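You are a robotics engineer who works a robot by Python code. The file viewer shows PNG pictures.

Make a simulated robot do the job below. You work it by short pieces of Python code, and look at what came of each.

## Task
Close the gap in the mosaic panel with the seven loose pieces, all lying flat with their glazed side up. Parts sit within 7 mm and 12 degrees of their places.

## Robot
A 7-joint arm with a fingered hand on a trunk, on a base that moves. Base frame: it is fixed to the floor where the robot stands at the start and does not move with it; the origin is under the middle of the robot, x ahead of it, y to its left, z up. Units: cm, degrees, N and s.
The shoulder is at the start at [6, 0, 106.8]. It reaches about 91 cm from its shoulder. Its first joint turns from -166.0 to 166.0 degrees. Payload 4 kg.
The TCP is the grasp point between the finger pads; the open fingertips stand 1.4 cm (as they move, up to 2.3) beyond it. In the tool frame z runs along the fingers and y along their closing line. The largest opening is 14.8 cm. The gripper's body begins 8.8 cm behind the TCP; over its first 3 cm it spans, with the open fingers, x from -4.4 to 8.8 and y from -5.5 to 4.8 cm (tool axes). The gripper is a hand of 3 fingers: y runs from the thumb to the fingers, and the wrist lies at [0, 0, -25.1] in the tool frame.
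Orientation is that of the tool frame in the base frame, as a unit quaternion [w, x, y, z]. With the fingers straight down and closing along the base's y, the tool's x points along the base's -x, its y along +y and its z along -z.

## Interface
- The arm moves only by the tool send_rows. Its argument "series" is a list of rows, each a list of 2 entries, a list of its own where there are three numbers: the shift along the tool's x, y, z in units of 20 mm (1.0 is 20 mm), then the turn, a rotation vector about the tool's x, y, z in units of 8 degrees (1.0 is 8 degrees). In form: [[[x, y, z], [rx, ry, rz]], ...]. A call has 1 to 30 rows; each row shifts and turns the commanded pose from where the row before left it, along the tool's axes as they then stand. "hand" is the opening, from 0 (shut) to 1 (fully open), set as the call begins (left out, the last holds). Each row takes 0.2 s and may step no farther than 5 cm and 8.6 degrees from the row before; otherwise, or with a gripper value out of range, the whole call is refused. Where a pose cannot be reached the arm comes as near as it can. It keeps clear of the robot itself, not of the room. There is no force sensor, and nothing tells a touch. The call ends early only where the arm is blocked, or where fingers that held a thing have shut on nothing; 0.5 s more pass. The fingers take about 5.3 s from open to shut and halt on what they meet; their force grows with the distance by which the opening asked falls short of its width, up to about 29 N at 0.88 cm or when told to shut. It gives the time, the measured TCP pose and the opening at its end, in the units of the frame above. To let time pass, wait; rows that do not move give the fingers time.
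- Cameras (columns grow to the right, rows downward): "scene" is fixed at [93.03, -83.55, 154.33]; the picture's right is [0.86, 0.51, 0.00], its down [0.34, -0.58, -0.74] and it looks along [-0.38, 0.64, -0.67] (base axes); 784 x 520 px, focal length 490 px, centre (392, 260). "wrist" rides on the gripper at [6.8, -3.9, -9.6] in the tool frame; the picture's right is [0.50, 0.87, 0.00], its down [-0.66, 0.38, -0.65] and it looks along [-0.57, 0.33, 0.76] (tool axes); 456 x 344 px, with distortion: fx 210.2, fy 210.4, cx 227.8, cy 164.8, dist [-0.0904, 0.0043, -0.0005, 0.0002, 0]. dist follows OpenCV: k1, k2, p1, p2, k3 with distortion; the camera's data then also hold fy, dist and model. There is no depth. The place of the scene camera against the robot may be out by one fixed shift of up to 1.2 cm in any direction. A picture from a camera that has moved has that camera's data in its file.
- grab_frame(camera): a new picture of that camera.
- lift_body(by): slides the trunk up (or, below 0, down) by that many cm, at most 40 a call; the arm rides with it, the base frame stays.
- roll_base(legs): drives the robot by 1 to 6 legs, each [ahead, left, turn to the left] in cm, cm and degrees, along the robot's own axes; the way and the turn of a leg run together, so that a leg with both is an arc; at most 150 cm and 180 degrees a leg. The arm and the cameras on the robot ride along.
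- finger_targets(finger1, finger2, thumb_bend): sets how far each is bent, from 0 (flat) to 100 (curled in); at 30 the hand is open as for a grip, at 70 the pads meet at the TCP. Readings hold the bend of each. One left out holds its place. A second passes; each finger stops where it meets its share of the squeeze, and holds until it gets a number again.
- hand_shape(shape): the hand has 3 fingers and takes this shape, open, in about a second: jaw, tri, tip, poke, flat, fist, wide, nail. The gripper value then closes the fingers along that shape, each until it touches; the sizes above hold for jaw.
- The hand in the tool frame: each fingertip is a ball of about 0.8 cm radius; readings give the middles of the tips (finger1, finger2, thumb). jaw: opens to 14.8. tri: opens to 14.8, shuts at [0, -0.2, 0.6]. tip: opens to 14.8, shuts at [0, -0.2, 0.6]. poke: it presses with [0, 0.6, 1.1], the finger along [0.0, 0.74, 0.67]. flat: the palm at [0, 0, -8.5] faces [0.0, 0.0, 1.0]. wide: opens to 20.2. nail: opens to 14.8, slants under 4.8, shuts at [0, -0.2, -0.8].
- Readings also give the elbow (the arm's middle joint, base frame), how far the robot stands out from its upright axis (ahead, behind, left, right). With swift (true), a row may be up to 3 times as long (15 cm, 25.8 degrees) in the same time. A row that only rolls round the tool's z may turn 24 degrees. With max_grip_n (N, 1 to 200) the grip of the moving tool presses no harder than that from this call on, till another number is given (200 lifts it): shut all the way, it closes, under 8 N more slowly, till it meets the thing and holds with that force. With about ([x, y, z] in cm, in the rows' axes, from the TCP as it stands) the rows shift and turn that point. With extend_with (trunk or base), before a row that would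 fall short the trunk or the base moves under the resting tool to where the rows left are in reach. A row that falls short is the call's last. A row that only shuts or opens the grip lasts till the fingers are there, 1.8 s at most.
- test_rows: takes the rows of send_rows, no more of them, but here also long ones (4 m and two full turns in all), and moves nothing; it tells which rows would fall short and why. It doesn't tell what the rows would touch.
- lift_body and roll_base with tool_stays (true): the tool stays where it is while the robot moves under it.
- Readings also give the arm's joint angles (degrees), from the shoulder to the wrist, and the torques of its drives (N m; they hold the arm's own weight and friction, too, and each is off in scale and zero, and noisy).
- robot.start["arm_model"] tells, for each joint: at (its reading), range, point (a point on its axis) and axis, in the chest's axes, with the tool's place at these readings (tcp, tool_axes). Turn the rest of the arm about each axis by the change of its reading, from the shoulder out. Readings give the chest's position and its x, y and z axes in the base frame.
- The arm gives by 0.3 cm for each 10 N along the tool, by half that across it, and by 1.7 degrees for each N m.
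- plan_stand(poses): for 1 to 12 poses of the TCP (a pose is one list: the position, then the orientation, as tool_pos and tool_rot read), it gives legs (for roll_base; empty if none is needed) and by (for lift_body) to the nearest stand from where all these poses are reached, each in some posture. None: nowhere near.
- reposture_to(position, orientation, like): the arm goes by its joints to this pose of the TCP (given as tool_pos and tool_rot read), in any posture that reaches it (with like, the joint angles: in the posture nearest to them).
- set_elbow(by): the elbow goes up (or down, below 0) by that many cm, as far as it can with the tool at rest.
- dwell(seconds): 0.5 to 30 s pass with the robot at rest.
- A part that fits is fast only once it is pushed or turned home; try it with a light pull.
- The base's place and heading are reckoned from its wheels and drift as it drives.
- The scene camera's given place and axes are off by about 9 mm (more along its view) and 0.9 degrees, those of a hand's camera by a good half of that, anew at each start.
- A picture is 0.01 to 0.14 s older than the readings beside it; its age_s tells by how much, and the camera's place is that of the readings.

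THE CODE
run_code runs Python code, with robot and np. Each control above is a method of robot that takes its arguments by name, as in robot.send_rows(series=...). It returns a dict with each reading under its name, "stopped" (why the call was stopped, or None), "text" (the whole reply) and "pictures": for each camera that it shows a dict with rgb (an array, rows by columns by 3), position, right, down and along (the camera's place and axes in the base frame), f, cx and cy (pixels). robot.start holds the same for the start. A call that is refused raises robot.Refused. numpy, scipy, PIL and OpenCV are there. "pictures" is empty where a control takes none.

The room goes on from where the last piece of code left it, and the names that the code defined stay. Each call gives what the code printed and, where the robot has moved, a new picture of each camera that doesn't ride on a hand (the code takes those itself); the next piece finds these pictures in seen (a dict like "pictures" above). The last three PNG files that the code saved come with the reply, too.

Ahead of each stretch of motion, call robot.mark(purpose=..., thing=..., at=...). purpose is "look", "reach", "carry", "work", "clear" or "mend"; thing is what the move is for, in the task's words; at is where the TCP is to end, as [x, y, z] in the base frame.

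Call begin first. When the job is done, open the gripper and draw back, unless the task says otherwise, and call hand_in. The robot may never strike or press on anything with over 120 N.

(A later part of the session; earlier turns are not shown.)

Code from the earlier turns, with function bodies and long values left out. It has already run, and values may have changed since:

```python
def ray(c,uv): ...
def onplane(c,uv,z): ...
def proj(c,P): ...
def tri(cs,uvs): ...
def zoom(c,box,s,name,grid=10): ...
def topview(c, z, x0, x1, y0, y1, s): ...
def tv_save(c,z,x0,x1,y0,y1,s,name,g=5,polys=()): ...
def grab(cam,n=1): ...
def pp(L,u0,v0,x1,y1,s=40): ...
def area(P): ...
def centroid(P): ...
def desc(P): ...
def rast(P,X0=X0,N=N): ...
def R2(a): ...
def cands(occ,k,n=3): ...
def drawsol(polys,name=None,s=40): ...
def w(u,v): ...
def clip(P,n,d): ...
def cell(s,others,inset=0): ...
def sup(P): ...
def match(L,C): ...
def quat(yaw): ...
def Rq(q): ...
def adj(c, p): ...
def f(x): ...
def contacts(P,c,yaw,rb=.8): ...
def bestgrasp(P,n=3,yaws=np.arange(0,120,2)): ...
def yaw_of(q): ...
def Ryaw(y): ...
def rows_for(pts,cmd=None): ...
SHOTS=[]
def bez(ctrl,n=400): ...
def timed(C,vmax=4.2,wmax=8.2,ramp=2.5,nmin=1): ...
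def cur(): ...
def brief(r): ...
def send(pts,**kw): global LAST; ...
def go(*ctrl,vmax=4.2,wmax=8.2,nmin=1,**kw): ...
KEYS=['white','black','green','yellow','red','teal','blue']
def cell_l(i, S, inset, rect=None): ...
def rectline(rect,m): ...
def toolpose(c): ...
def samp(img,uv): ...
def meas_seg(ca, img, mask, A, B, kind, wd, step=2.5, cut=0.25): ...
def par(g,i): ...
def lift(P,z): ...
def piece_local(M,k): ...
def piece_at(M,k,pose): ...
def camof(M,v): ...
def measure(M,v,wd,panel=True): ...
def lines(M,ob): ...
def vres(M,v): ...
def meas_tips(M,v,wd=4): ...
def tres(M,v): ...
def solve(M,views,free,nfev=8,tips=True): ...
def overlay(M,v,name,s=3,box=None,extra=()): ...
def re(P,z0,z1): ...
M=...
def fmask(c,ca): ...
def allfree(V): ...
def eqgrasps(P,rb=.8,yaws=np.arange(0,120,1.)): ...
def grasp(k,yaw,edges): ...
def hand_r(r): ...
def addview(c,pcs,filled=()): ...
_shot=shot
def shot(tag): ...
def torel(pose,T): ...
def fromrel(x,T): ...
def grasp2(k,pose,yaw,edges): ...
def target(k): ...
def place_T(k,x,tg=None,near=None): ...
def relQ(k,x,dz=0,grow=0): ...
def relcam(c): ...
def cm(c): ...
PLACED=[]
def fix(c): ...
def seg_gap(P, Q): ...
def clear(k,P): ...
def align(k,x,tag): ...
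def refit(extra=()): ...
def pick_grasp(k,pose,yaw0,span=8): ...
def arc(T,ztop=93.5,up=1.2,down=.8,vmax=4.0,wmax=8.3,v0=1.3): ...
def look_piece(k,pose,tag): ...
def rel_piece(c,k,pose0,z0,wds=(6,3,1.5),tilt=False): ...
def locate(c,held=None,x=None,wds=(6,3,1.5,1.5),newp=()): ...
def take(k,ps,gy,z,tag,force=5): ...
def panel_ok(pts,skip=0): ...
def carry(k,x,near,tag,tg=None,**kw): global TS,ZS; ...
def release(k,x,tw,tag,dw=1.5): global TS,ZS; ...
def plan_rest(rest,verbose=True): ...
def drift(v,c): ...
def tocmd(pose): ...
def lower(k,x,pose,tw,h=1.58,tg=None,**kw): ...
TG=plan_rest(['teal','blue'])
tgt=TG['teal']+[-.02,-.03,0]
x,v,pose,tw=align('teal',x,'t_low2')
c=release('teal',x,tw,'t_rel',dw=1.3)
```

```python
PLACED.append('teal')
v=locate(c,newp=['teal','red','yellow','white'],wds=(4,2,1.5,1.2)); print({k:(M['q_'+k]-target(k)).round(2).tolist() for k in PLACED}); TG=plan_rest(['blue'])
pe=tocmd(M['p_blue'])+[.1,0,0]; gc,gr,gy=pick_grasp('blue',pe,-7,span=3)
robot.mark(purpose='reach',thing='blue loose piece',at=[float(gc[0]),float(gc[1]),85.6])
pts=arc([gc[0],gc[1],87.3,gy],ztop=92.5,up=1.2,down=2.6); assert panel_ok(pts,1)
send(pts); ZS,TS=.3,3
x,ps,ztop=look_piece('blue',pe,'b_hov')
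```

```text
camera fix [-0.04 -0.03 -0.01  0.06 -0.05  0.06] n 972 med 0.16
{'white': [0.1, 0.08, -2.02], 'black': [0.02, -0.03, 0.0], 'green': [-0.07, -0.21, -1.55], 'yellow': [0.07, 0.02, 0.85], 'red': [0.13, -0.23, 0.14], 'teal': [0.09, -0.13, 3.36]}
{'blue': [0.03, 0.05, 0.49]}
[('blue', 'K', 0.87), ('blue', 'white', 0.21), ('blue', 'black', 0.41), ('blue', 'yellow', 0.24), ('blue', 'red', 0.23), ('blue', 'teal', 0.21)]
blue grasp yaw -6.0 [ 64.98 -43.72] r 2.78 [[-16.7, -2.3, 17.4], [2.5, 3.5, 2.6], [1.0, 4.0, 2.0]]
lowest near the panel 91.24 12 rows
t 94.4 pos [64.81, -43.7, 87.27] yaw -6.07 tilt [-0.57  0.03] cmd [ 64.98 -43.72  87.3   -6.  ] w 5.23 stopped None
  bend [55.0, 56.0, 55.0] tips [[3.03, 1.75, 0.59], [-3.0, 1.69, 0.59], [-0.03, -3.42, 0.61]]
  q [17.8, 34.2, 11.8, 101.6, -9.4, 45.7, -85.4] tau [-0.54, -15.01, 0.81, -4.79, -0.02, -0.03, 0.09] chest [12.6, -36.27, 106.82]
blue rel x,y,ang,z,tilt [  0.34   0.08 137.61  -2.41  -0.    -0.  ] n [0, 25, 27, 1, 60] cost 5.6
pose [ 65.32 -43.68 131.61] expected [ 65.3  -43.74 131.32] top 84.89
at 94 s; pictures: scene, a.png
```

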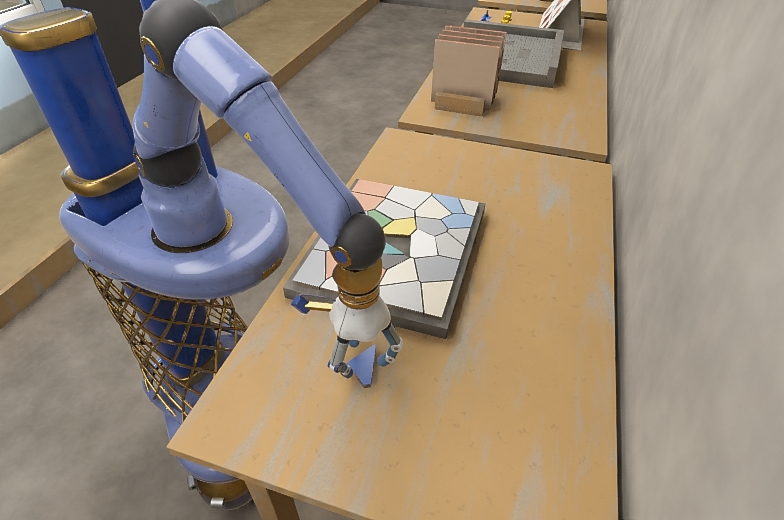

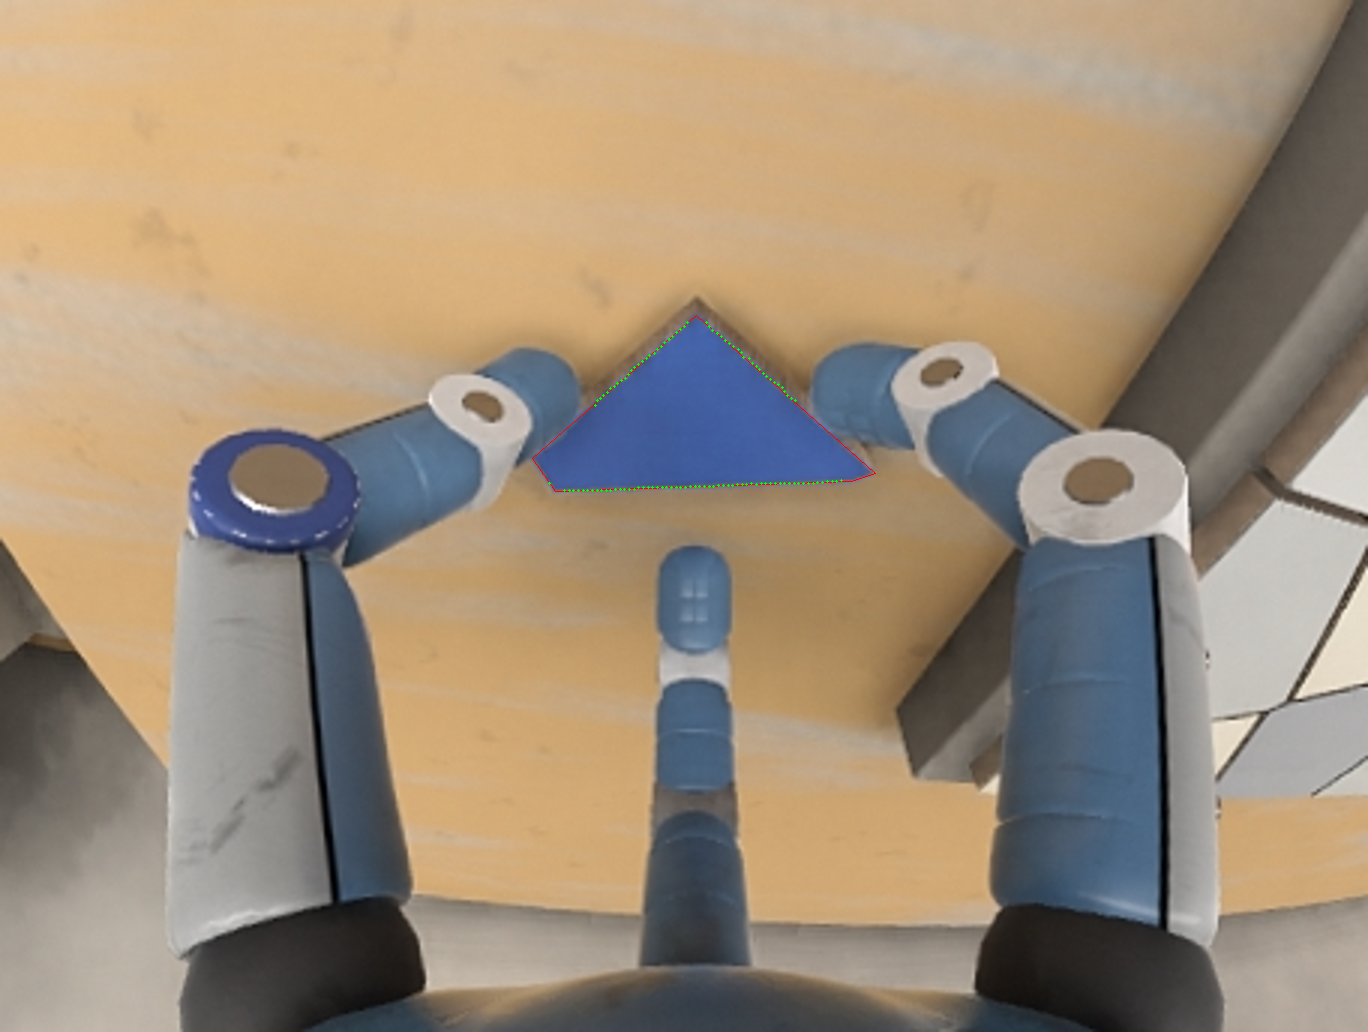

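```python
x=take('blue',.8*ps+.2*pe,-6,85.65,'b_grip',force=5)
```

```text
blue grasp yaw -6.0 [ 65.   -43.67] r 2.78 [[-16.9, -2.5, 17.2], [2.5, 3.5, 2.6], [1.0, 4.0, 2.0]]
t 95.3 pos [64.94, -43.62, 85.52] yaw -6.07 tilt [-0.57  0.03] cmd [ 65.   -43.67  85.65  -6.  ] w 5.23 stopped None
  bend [55.0, 56.0, 55.0] tips [[3.03, 1.75, 0.59], [-3.0, 1.69, 0.59], [-0.03, -3.42, 0.61]]
  q [16.0, 35.9, 9.8, 102.1, -8.5, 43.2, -85.9] tau [-0.62, -15.36, 0.75, -4.63, -0.01, -0.03, 0.07] chest [12.61, -36.27, 106.81]
blue rel x,y,ang,z,tilt [  0.28  -0.02 137.79  -0.68  -0.    -0.  ] n [2, 34, 32, 6, 56] cost 10.5
t 96.5 pos [64.93, -43.61, 85.56] yaw -6.07 tilt [-0.46 -0.09] cmd [ 65.   -43.67  85.65  -6.  ] w 3.69 stopped None
  bend [60.0, 61.0, 59.0] tips [[2.16, 1.21, 0.66], [-2.14, 1.28, 0.64], [0.01, -2.72, 0.64]]
  q [16.0, 35.8, 9.8, 102.1, -8.5, 43.2, -85.9] tau [-0.53, -14.52, 0.71, -4.92, -0.01, -0.03, 0.05] chest [12.6, -36.27, 106.81]
blue rel x,y,ang,z,tilt [  0.37   0.   137.73  -0.76   0.     0.  ] n [0, 13, 16, 0, 36] cost 7.9
[[  2.73 -17.06   2.52   1.  ]
 [  2.82  -2.71   3.51   4.  ]
 [  2.77  17.02   2.49   2.  ]] [2.48, 2.49, 2.72]
at 97 s; pictures: scene, a.png
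```

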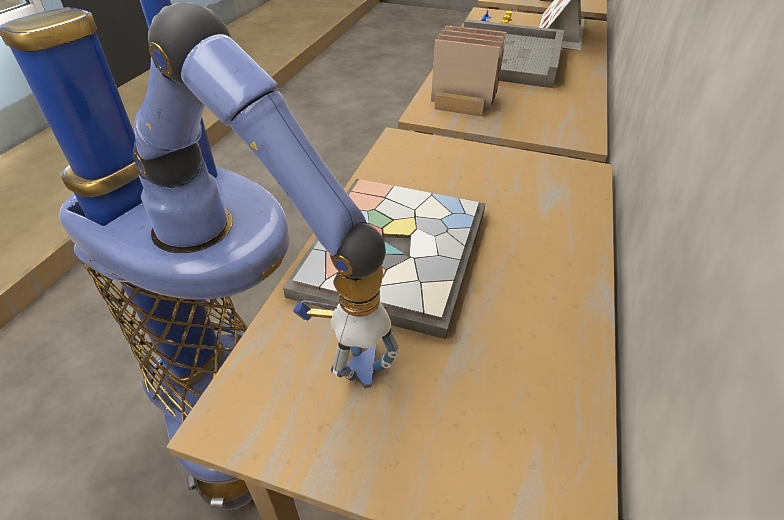

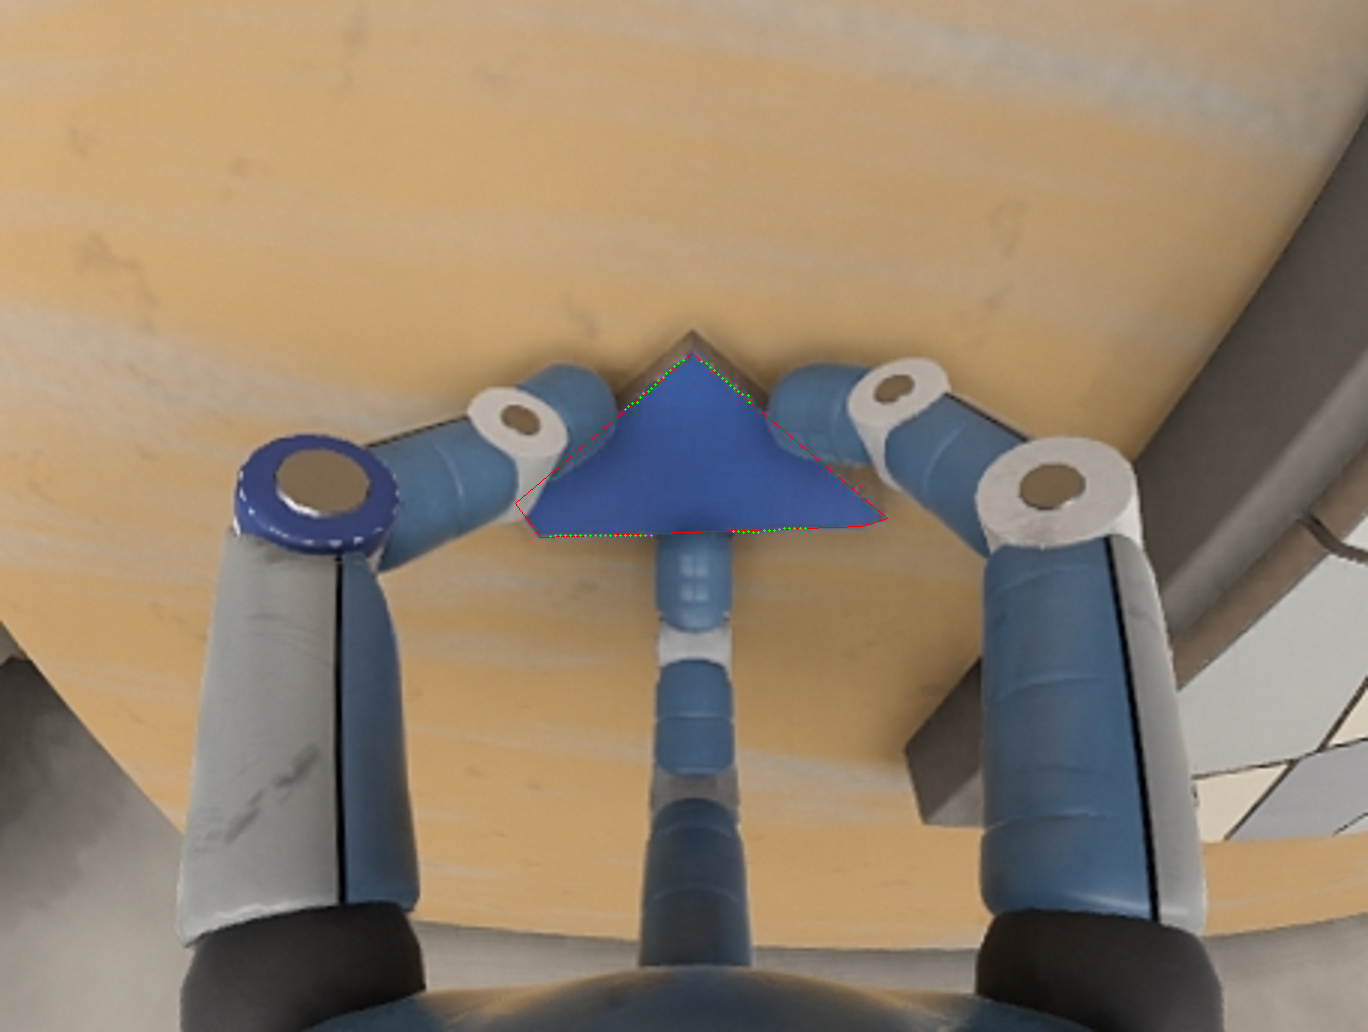

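```python
x[3]=-.72
x,v,pose,tw=carry('blue',x,-138,'b_hov2',tg=TG['blue']+[-.1,0,0],up=3.8)
```

```text
[  56.07794895  -15.87934091   90.5        -137.44041794]
lowest near the panel 90.5 22 rows
t 101.3 pos [55.97, -15.84, 90.57] yaw -137.44 tilt [-0.13 -0.3 ] cmd [  56.08  -15.88   90.5  -137.44] w 3.7 stopped None
  bend [61.0, 61.0, 59.0] tips [[2.16, 1.21, 0.66], [-2.22, 1.18, 0.56], [0.01, -2.72, 0.64]]
  q [-36.1, 24.9, -8.5, 110.3, 4.9, 45.5, 72.1] tau [-0.07, -13.22, -0.08, -4.96, 0.16, -0.07, 0.01] chest [12.61, -36.26, 106.81]
blue rel x,y,ang,z,tilt [  0.41  -0.03 137.17  -0.75  -0.34   0.62] n [0, 13, 15, 0, 23] cost 10.8
camera fix [ 0.05 -0.08 -0.1  -0.01  0.04 -0.03] n 907 med 0.18
TCP by sight [ 56.3  -16.04  90.44] over tiles 2.62 piece error [-0.01  0.18 -0.1 ] top over tiles [1.85 1.85 1.89 1.87 1.86]
clearance {'white': 0.23, 'black': 0.52, 'yellow': 0.07, 'red': 0.19, 'teal': 0.29}
at 101 s; pictures: scene, a.png
```

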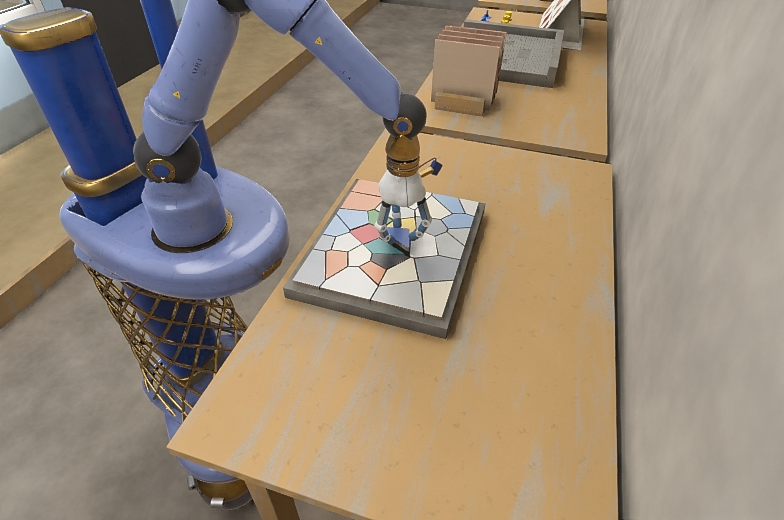

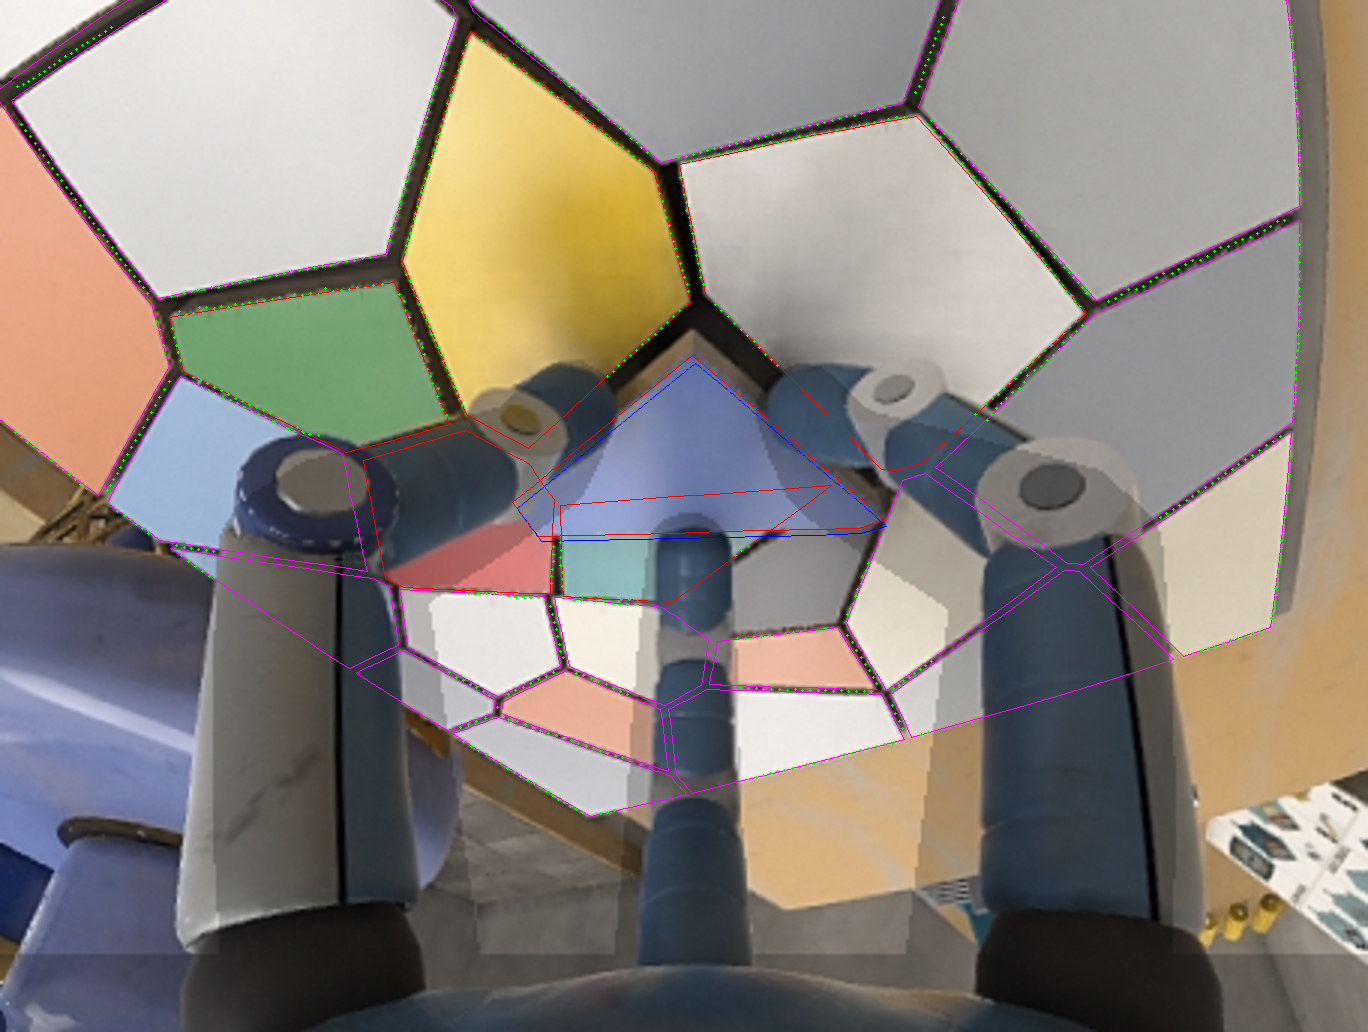

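```python
v=locate(SHOTS[-1],'blue',x,wds=(3,1.5,1.5),newp=['white','yellow','green']); print({k:(M['q_'+k]-target(k)).round(2).tolist() for k in PLACED}); TG=plan_rest(['blue'])
x,v,pose,tw=align('blue',x,'b_hov3')
lower('blue',x,pose,tw,h=1.62,tg=TG['blue'],max_grip_n=3.5)
x,v,pose,tw=align('blue',x,'b_low')
```

```text
camera fix [ 0.04 -0.09 -0.1  -0.02  0.05 -0.04] n 907 med 0.16
{'white': [0.1, 0.1, -2.0], 'black': [0.02, -0.03, 0.0], 'green': [-0.06, -0.19, -1.98], 'yellow': [0.06, 0.02, 0.99], 'red': [0.13, -0.23, 0.14], 'teal': [0.09, -0.13, 3.36]}
{'blue': [0.04, 0.05, 0.58]}
[('blue', 'K', 0.86), ('blue', 'white', 0.21), ('blue', 'black', 0.42), ('blue', 'yellow', 0.24), ('blue', 'red', 0.24), ('blue', 'teal', 0.22)]
blue rel x,y,ang,z,tilt [  0.42  -0.02 137.13  -0.77  -0.26   0.46] n [0, 13, 15, 0, 26] cost 8.1
camera fix [ 0.04 -0.09 -0.1  -0.02  0.05 -0.03] n 907 med 0.17
TCP by sight [ 56.3  -16.03  90.44] over tiles 2.62 piece error [-0.02  0.17 -0.13] top over tiles [1.83 1.83 1.86 1.85 1.85]
clearance {'white': 0.26, 'black': 0.5, 'yellow': 0.07, 'red': 0.19, 'teal': 0.27}
residual [ 0.02  0.07 -0.05] step [ 0.06 -0.07 -1.02  0.71]
t 102.2 pos [56.01, -16.0, 89.58] yaw -136.93 tilt [-0.24 -0.34] cmd [  56.13  -15.95   89.48 -136.73] w 3.76 stopped None
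  bend [60.0, 60.0, 59.0] tips [[2.44, 1.32, 0.58], [-2.22, 1.35, 0.65], [0.01, -2.72, 0.64]]
  q [-35.6, 25.9, -8.2, 110.9, 5.1, 43.9, 71.1] tau [-0.55, -13.19, -0.51, -5.04, 0.08, -0.06, 0.06] chest [12.6, -36.26, 106.81]
blue rel x,y,ang,z,tilt [  0.41   0.01 136.8   -0.78   0.13   0.17] n [0, 15, 16, 0, 24] cost 8.9
camera fix [ 0.09 -0.13 -0.04  0.13  0.1  -0.02] n 916 med 0.16
TCP by sight [ 56.3  -16.22  89.45] over tiles 1.63 piece error [ 0.01 -0.03  0.15] top over tiles [0.86 0.86 0.85 0.85 0.85]
clearance {'white': 0.3, 'black': 0.32, 'yellow': 0.28, 'red': 0.21, 'teal': 0.11}
at 102 s; pictures: scene, a.png
```

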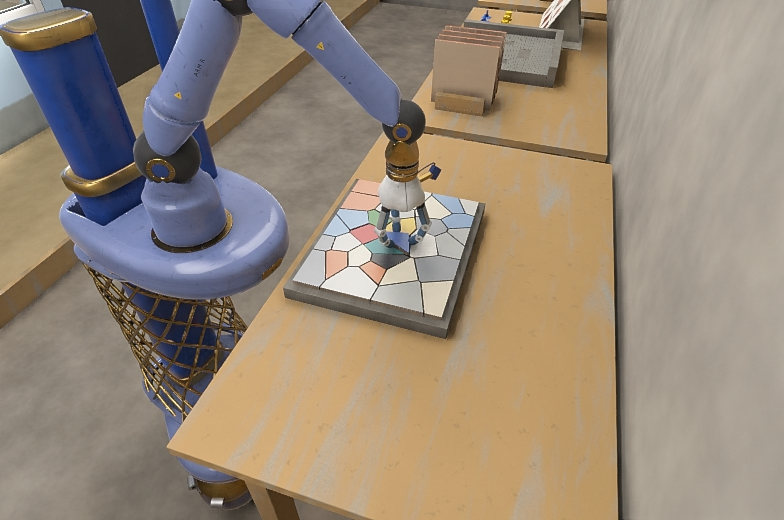

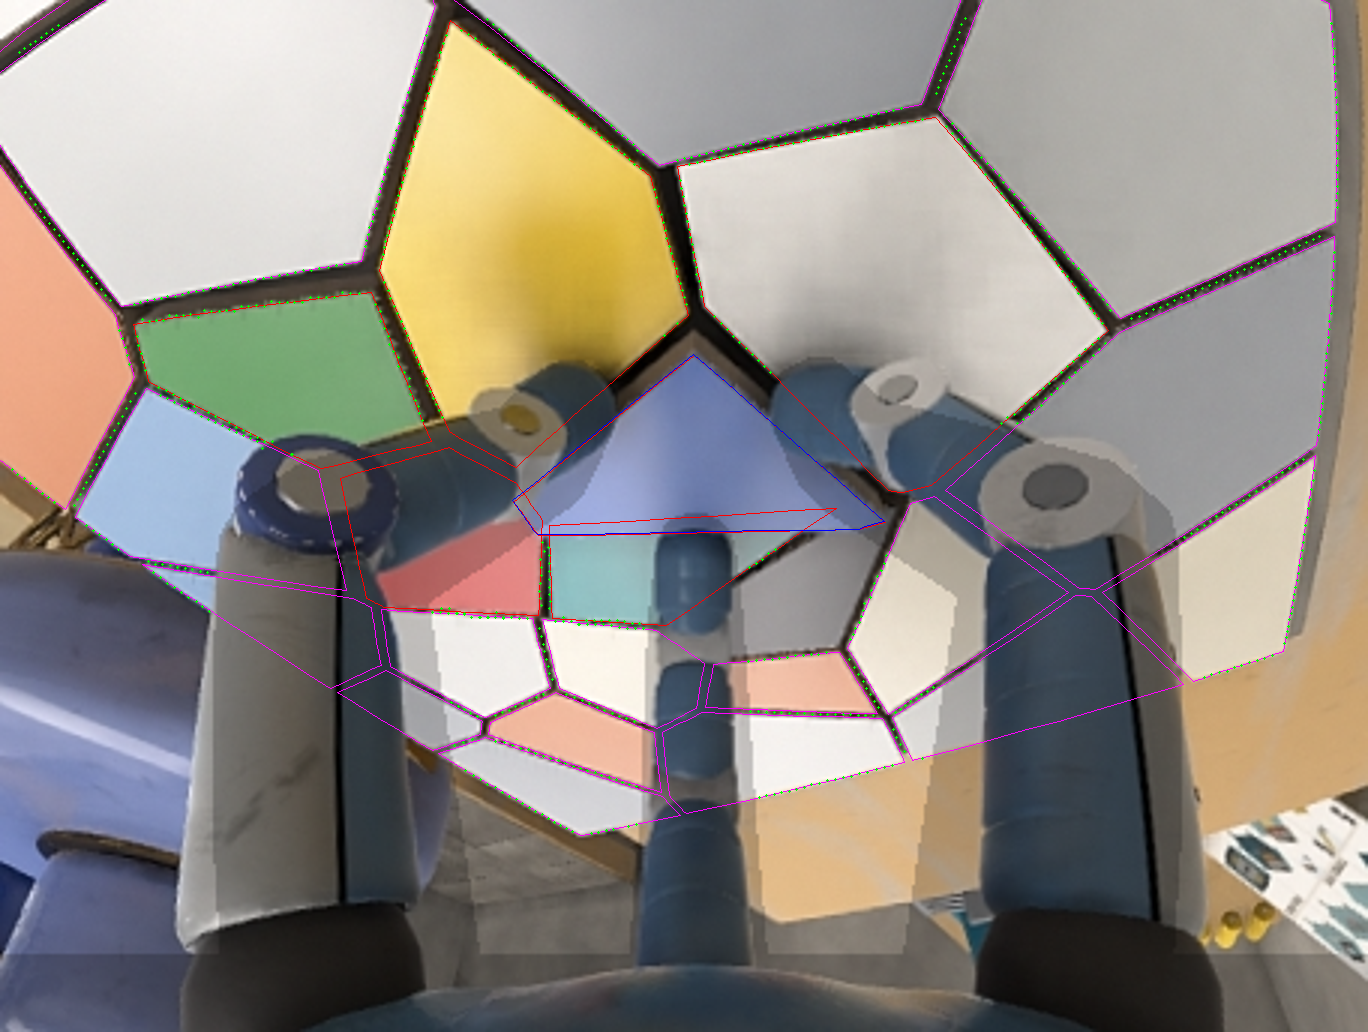

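```python
go(cur()+[.02,.06,-.06,.3],nmin=1)
x,v,pose,tw=align('blue',x,'b_low2')
if min(clear('blue',piece_at(M,'blue',pose)).values())>.1:
    c=release('blue',x,tw,'b_rel',dw=1.3)
```

```text
t 102.8 pos [56.1, -15.92, 89.5] yaw -136.42 tilt [-0.17 -0.19] cmd [  56.15  -15.89   89.42 -136.43] w 3.76 stopped None
  bend [60.0, 61.0, 59.0] tips [[2.44, 1.32, 0.58], [-2.22, 1.35, 0.65], [0.01, -2.72, 0.64]]
  q [-35.7, 25.9, -8.1, 110.9, 5.0, 43.8, 70.9] tau [-0.13, -12.9, -0.03, -4.83, 0.04, -0.02, 0.02] chest [12.59, -36.26, 106.82]
blue rel x,y,ang,z,tilt [  0.41  -0.   136.94  -0.78   0.08  -0.04] n [0, 15, 16, 0, 24] cost 12.4
camera fix [ 0.23 -0.06  0.15  0.07  0.01  0.06] n 915 med 0.16
TCP by sight [ 56.27 -16.11  89.44] over tiles 1.62 piece error [-0.03  0.08  0.69] top over tiles [0.85 0.85 0.83 0.85 0.86]
clearance {'white': 0.25, 'black': 0.46, 'yellow': 0.19, 'red': 0.17, 'teal': 0.24}
t 103.9 pos [56.1, -15.92, 89.5] yaw -136.42 tilt [-0.17 -0.19] cmd [  56.15  -15.89   89.42 -136.43] w 5.03 stopped None
  bend [57.0, 57.0, 56.0] tips [[2.79, 1.58, 0.61], [-2.8, 1.63, 0.62], [0.0, -3.31, 0.59]]
  q [-35.7, 25.9, -8.1, 110.9, 5.0, 43.8, 70.8] tau [-0.34, -12.67, -0.47, -4.95, 0.07, 0.0, 0.04] chest [12.59, -36.26, 106.81]
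blue rel x,y,ang,z,tilt [  0.45   0.09 137.15  -1.65  -0.05  -0.17] n [0, 21, 25, 2, 59] cost 8.7
camera fix [ 0.22 -0.06  0.15  0.07  0.04  0.03] n 910 med 0.17
error [ 0.01 -0.02  1.  ] top over tiles [-0.04 -0.04 -0.05 -0.01 -0.01] {'white': 0.24, 'black': 0.37, 'yellow': 0.32, 'red': 0.19, 'teal': 0.17}
at 104 s; pictures: scene, a.png, b.png
```

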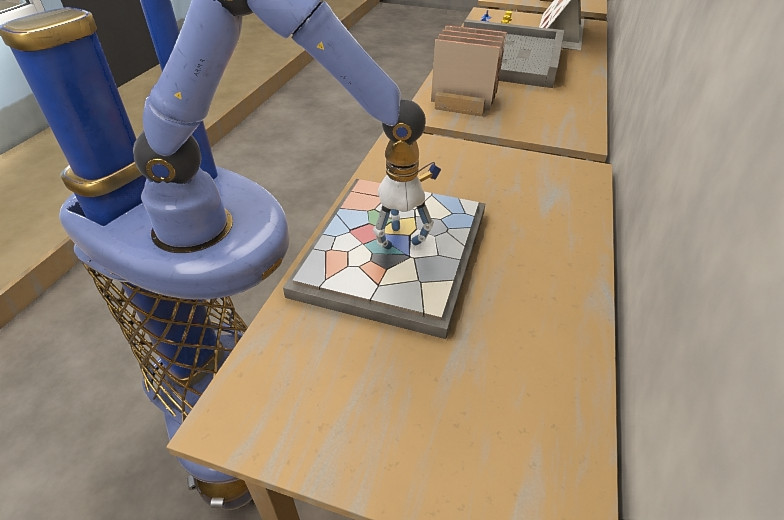

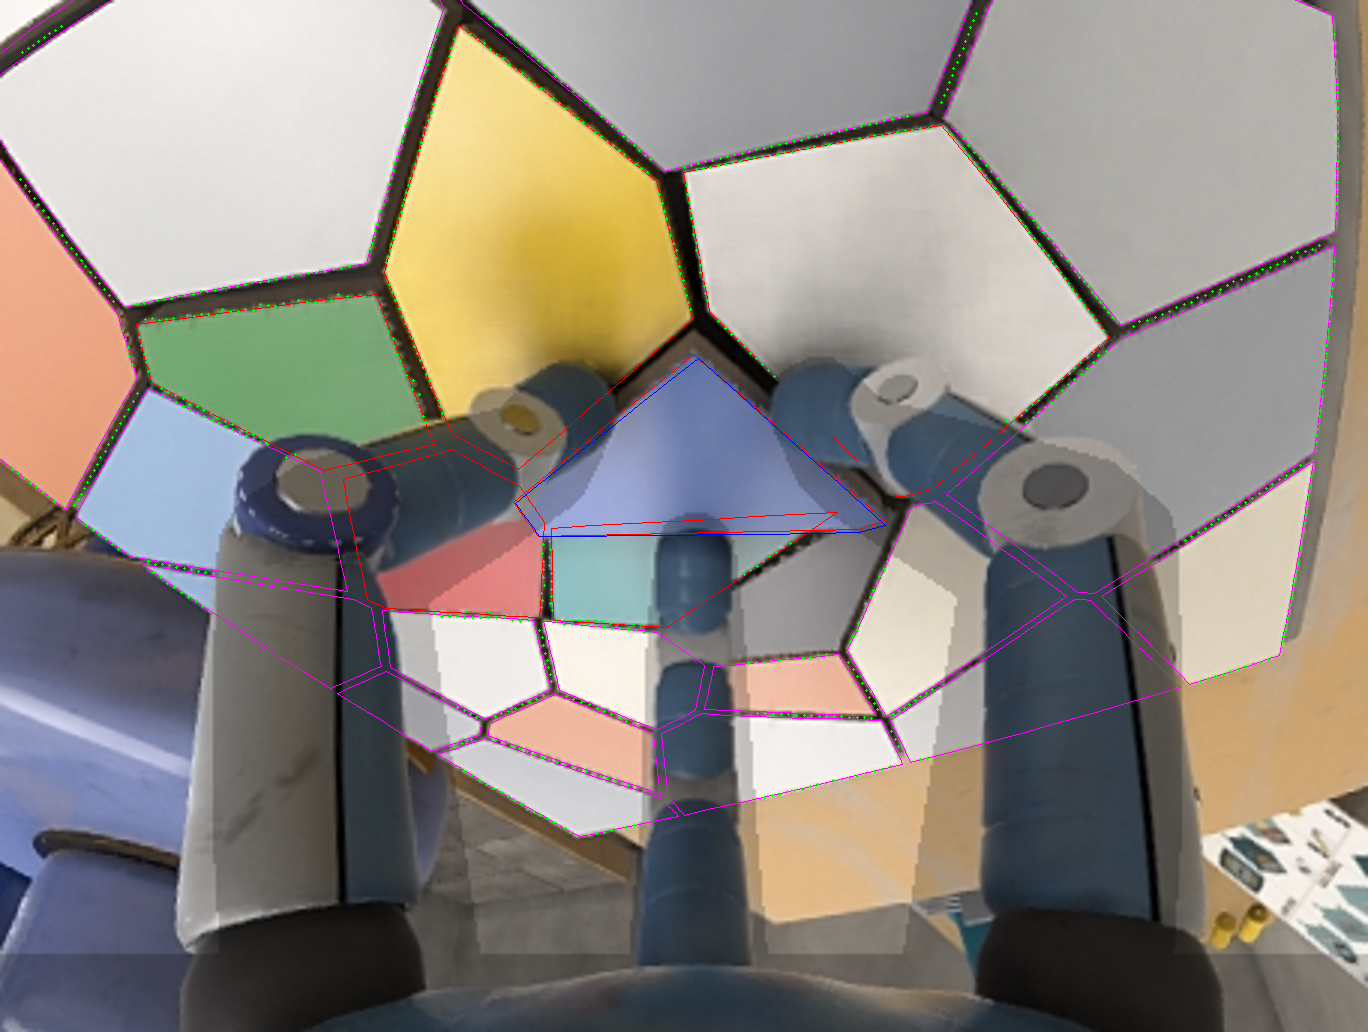

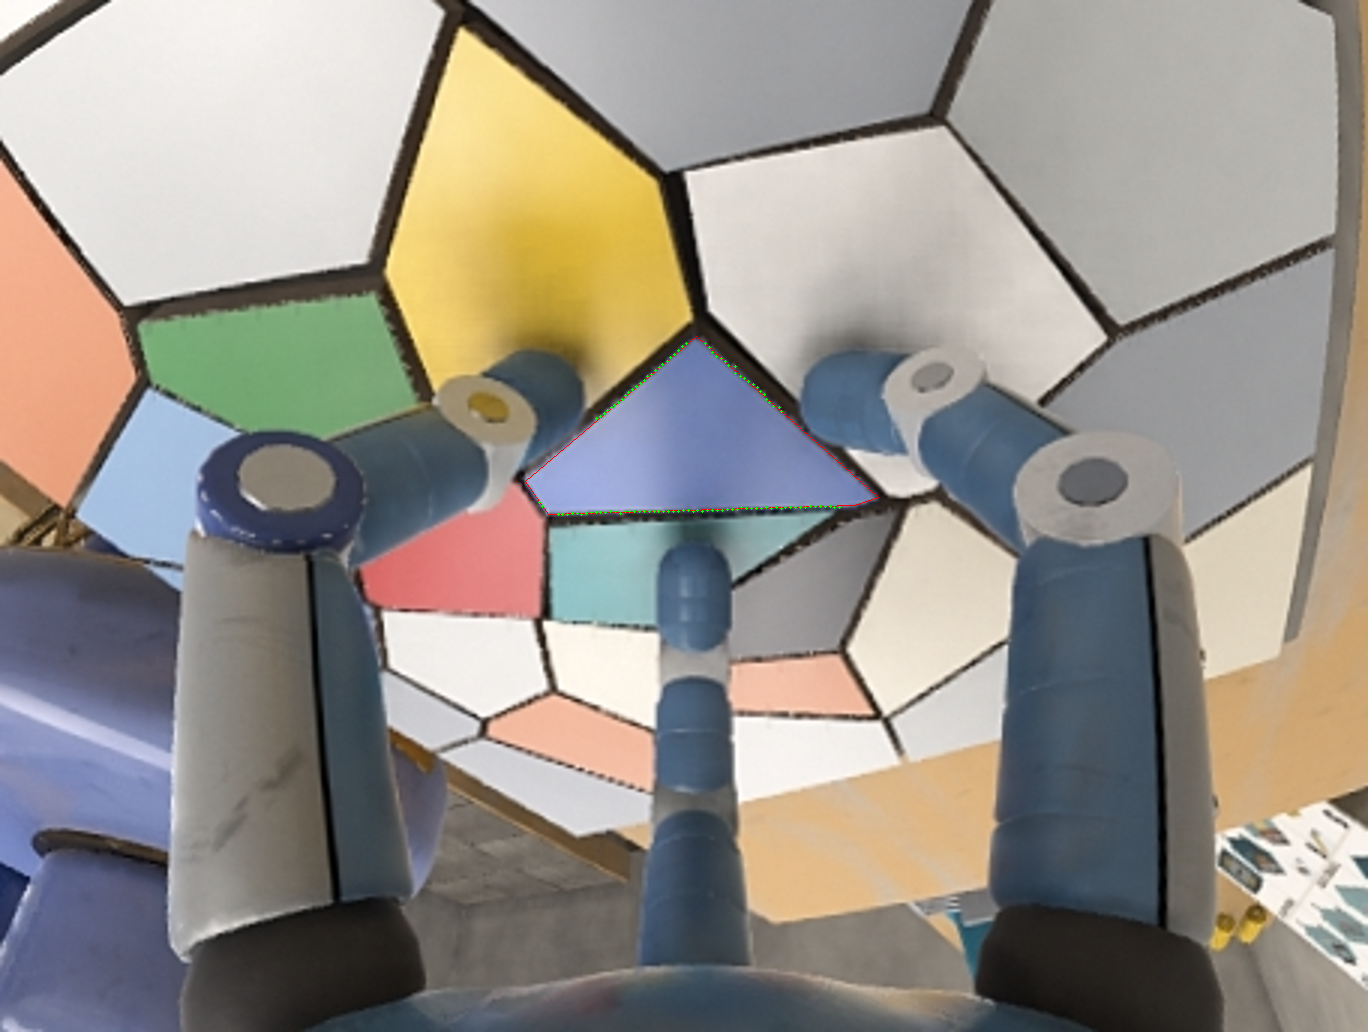

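```python
PLACED.append('blue')
robot.mark(purpose='clear',thing='mosaic panel',at=[51,-17,106])
p0=cur()
go(p0+[0,0,8,0],[51,-17,106,p0[3]],vmax=2.0,hand=1.0,max_grip_n=200)
c=_shot('final',3)
v=locate(c,wds=(4,2,1.2,1.2),newp=[k for k in PLACED if k!='black'])
print({k:(M['q_'+k]-target(k)).round(2).tolist() for k in PLACED if k!='black'})
ca=camof(M,v); polys=[piece_at(M,k,target(k)) for k in KEYS]
tv_save(ca,M['z'][0],42,68,-28,-4,45,'a.png',g=2,polys=polys)
S3=grab('scene',3); tv_save(adj(S3,M['sc']),M['z'][0],42,68,-28,-4,45,'b.png',g=2,polys=polys)
zoom(S3,(275,165,495,345),6,'c.png',grid=0)
```

```text
t 106.5 pos [51.1, -16.98, 106.0] yaw -136.31 tilt [-0.06 -0.15] cmd [  51.    -17.    106.   -136.43] w 14.81 stopped None
  bend [30.0, 29.0, 30.0] tips [[7.1, 4.11, 0.56], [-7.03, 4.05, 0.55], [0.01, -8.17, 0.59]]
  q [-38.7, 5.1, -8.0, 107.4, 0.7, 67.8, 76.5] tau [-0.32, -8.18, -0.09, -6.33, 0.15, 0.08, 0.04] chest [12.59, -36.26, 106.81]
camera fix [ 0.21 -0.18 -0.11 -0.09  0.04 -0.  ] n 766 med 0.11
{'white': [0.1, 0.09, -1.88], 'green': [-0.03, -0.21, -1.97], 'yellow': [0.06, 0.03, 0.61], 'red': [0.13, -0.2, -0.16], 'teal': [0.1, -0.09, 3.06], 'blue': [0.01, 0.01, 1.01]}
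at 107 s; pictures: scene, a.png, b.png, c.png
```

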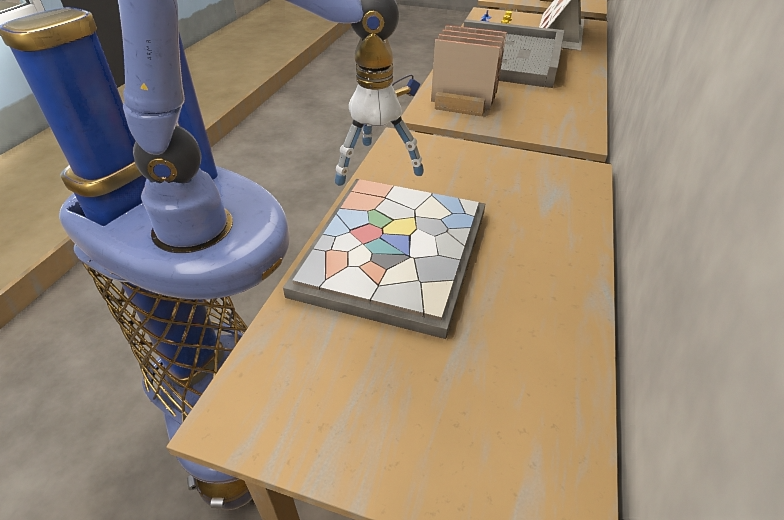

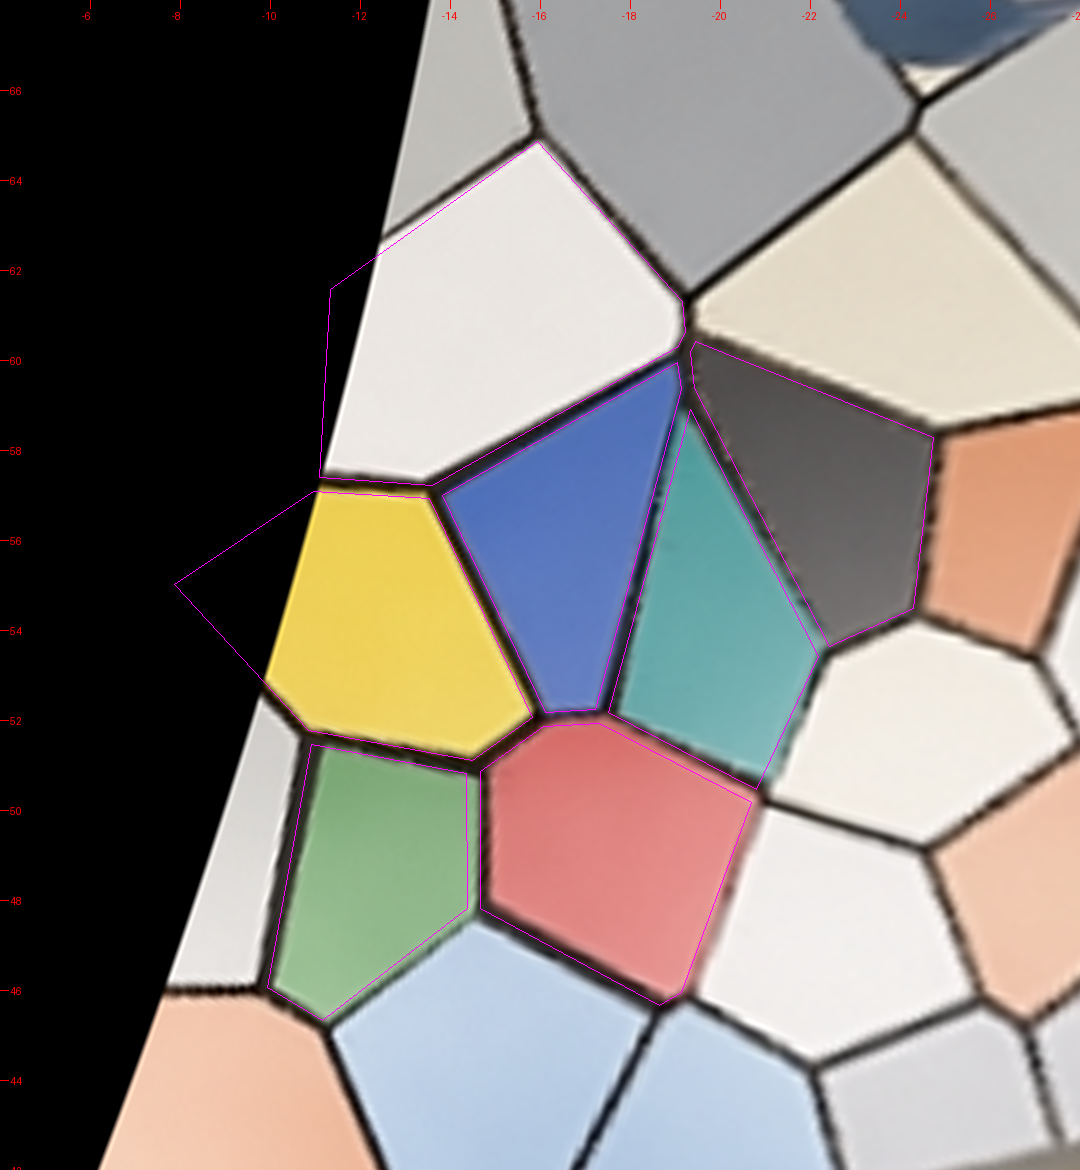

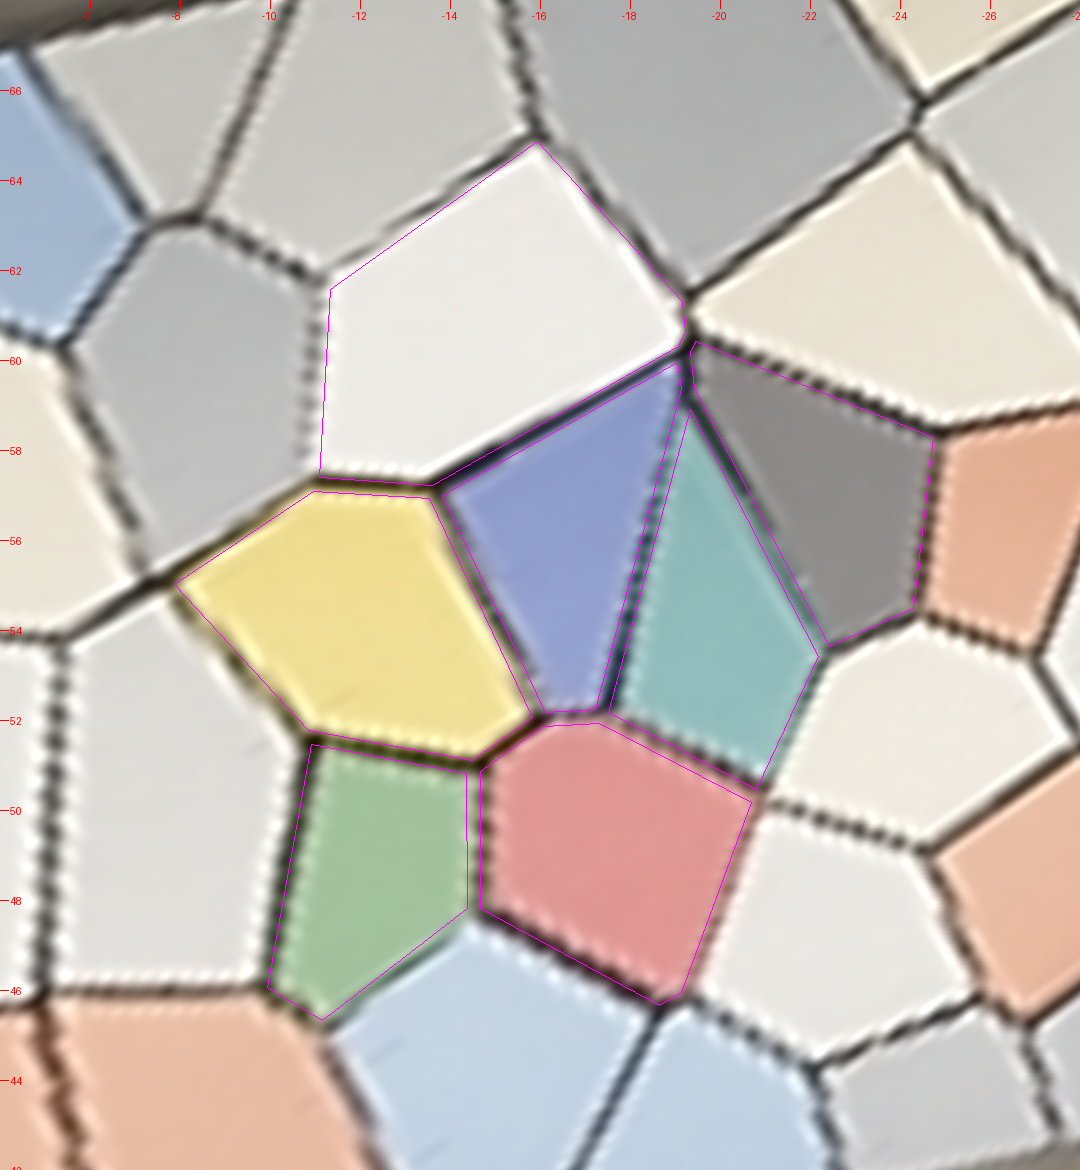

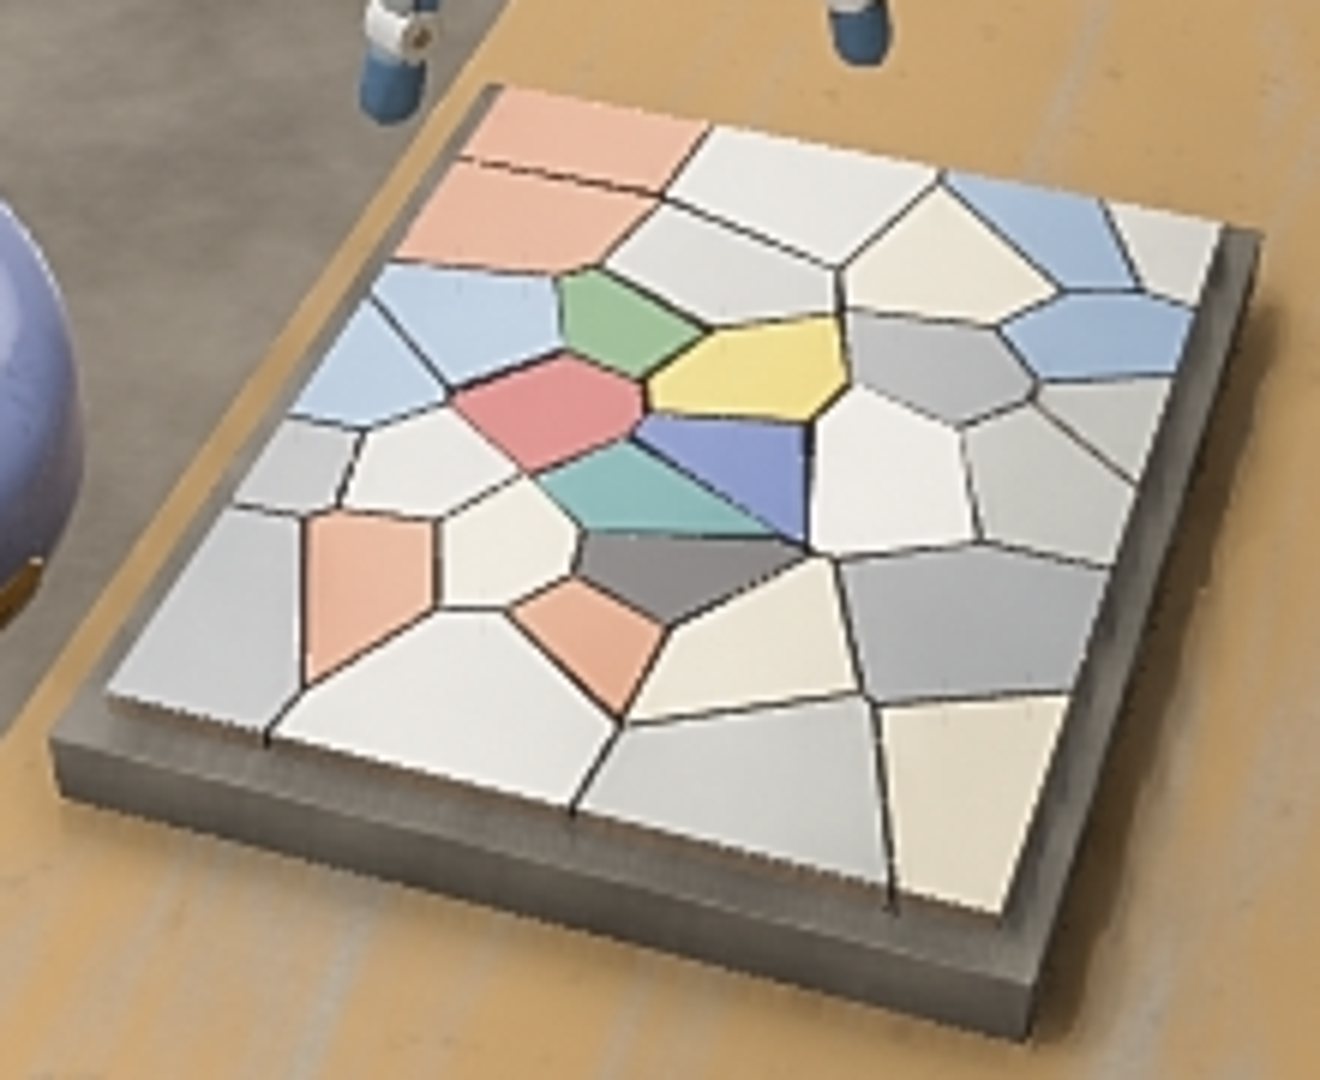

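Request:
hand_in()

```text
Handed in.
```

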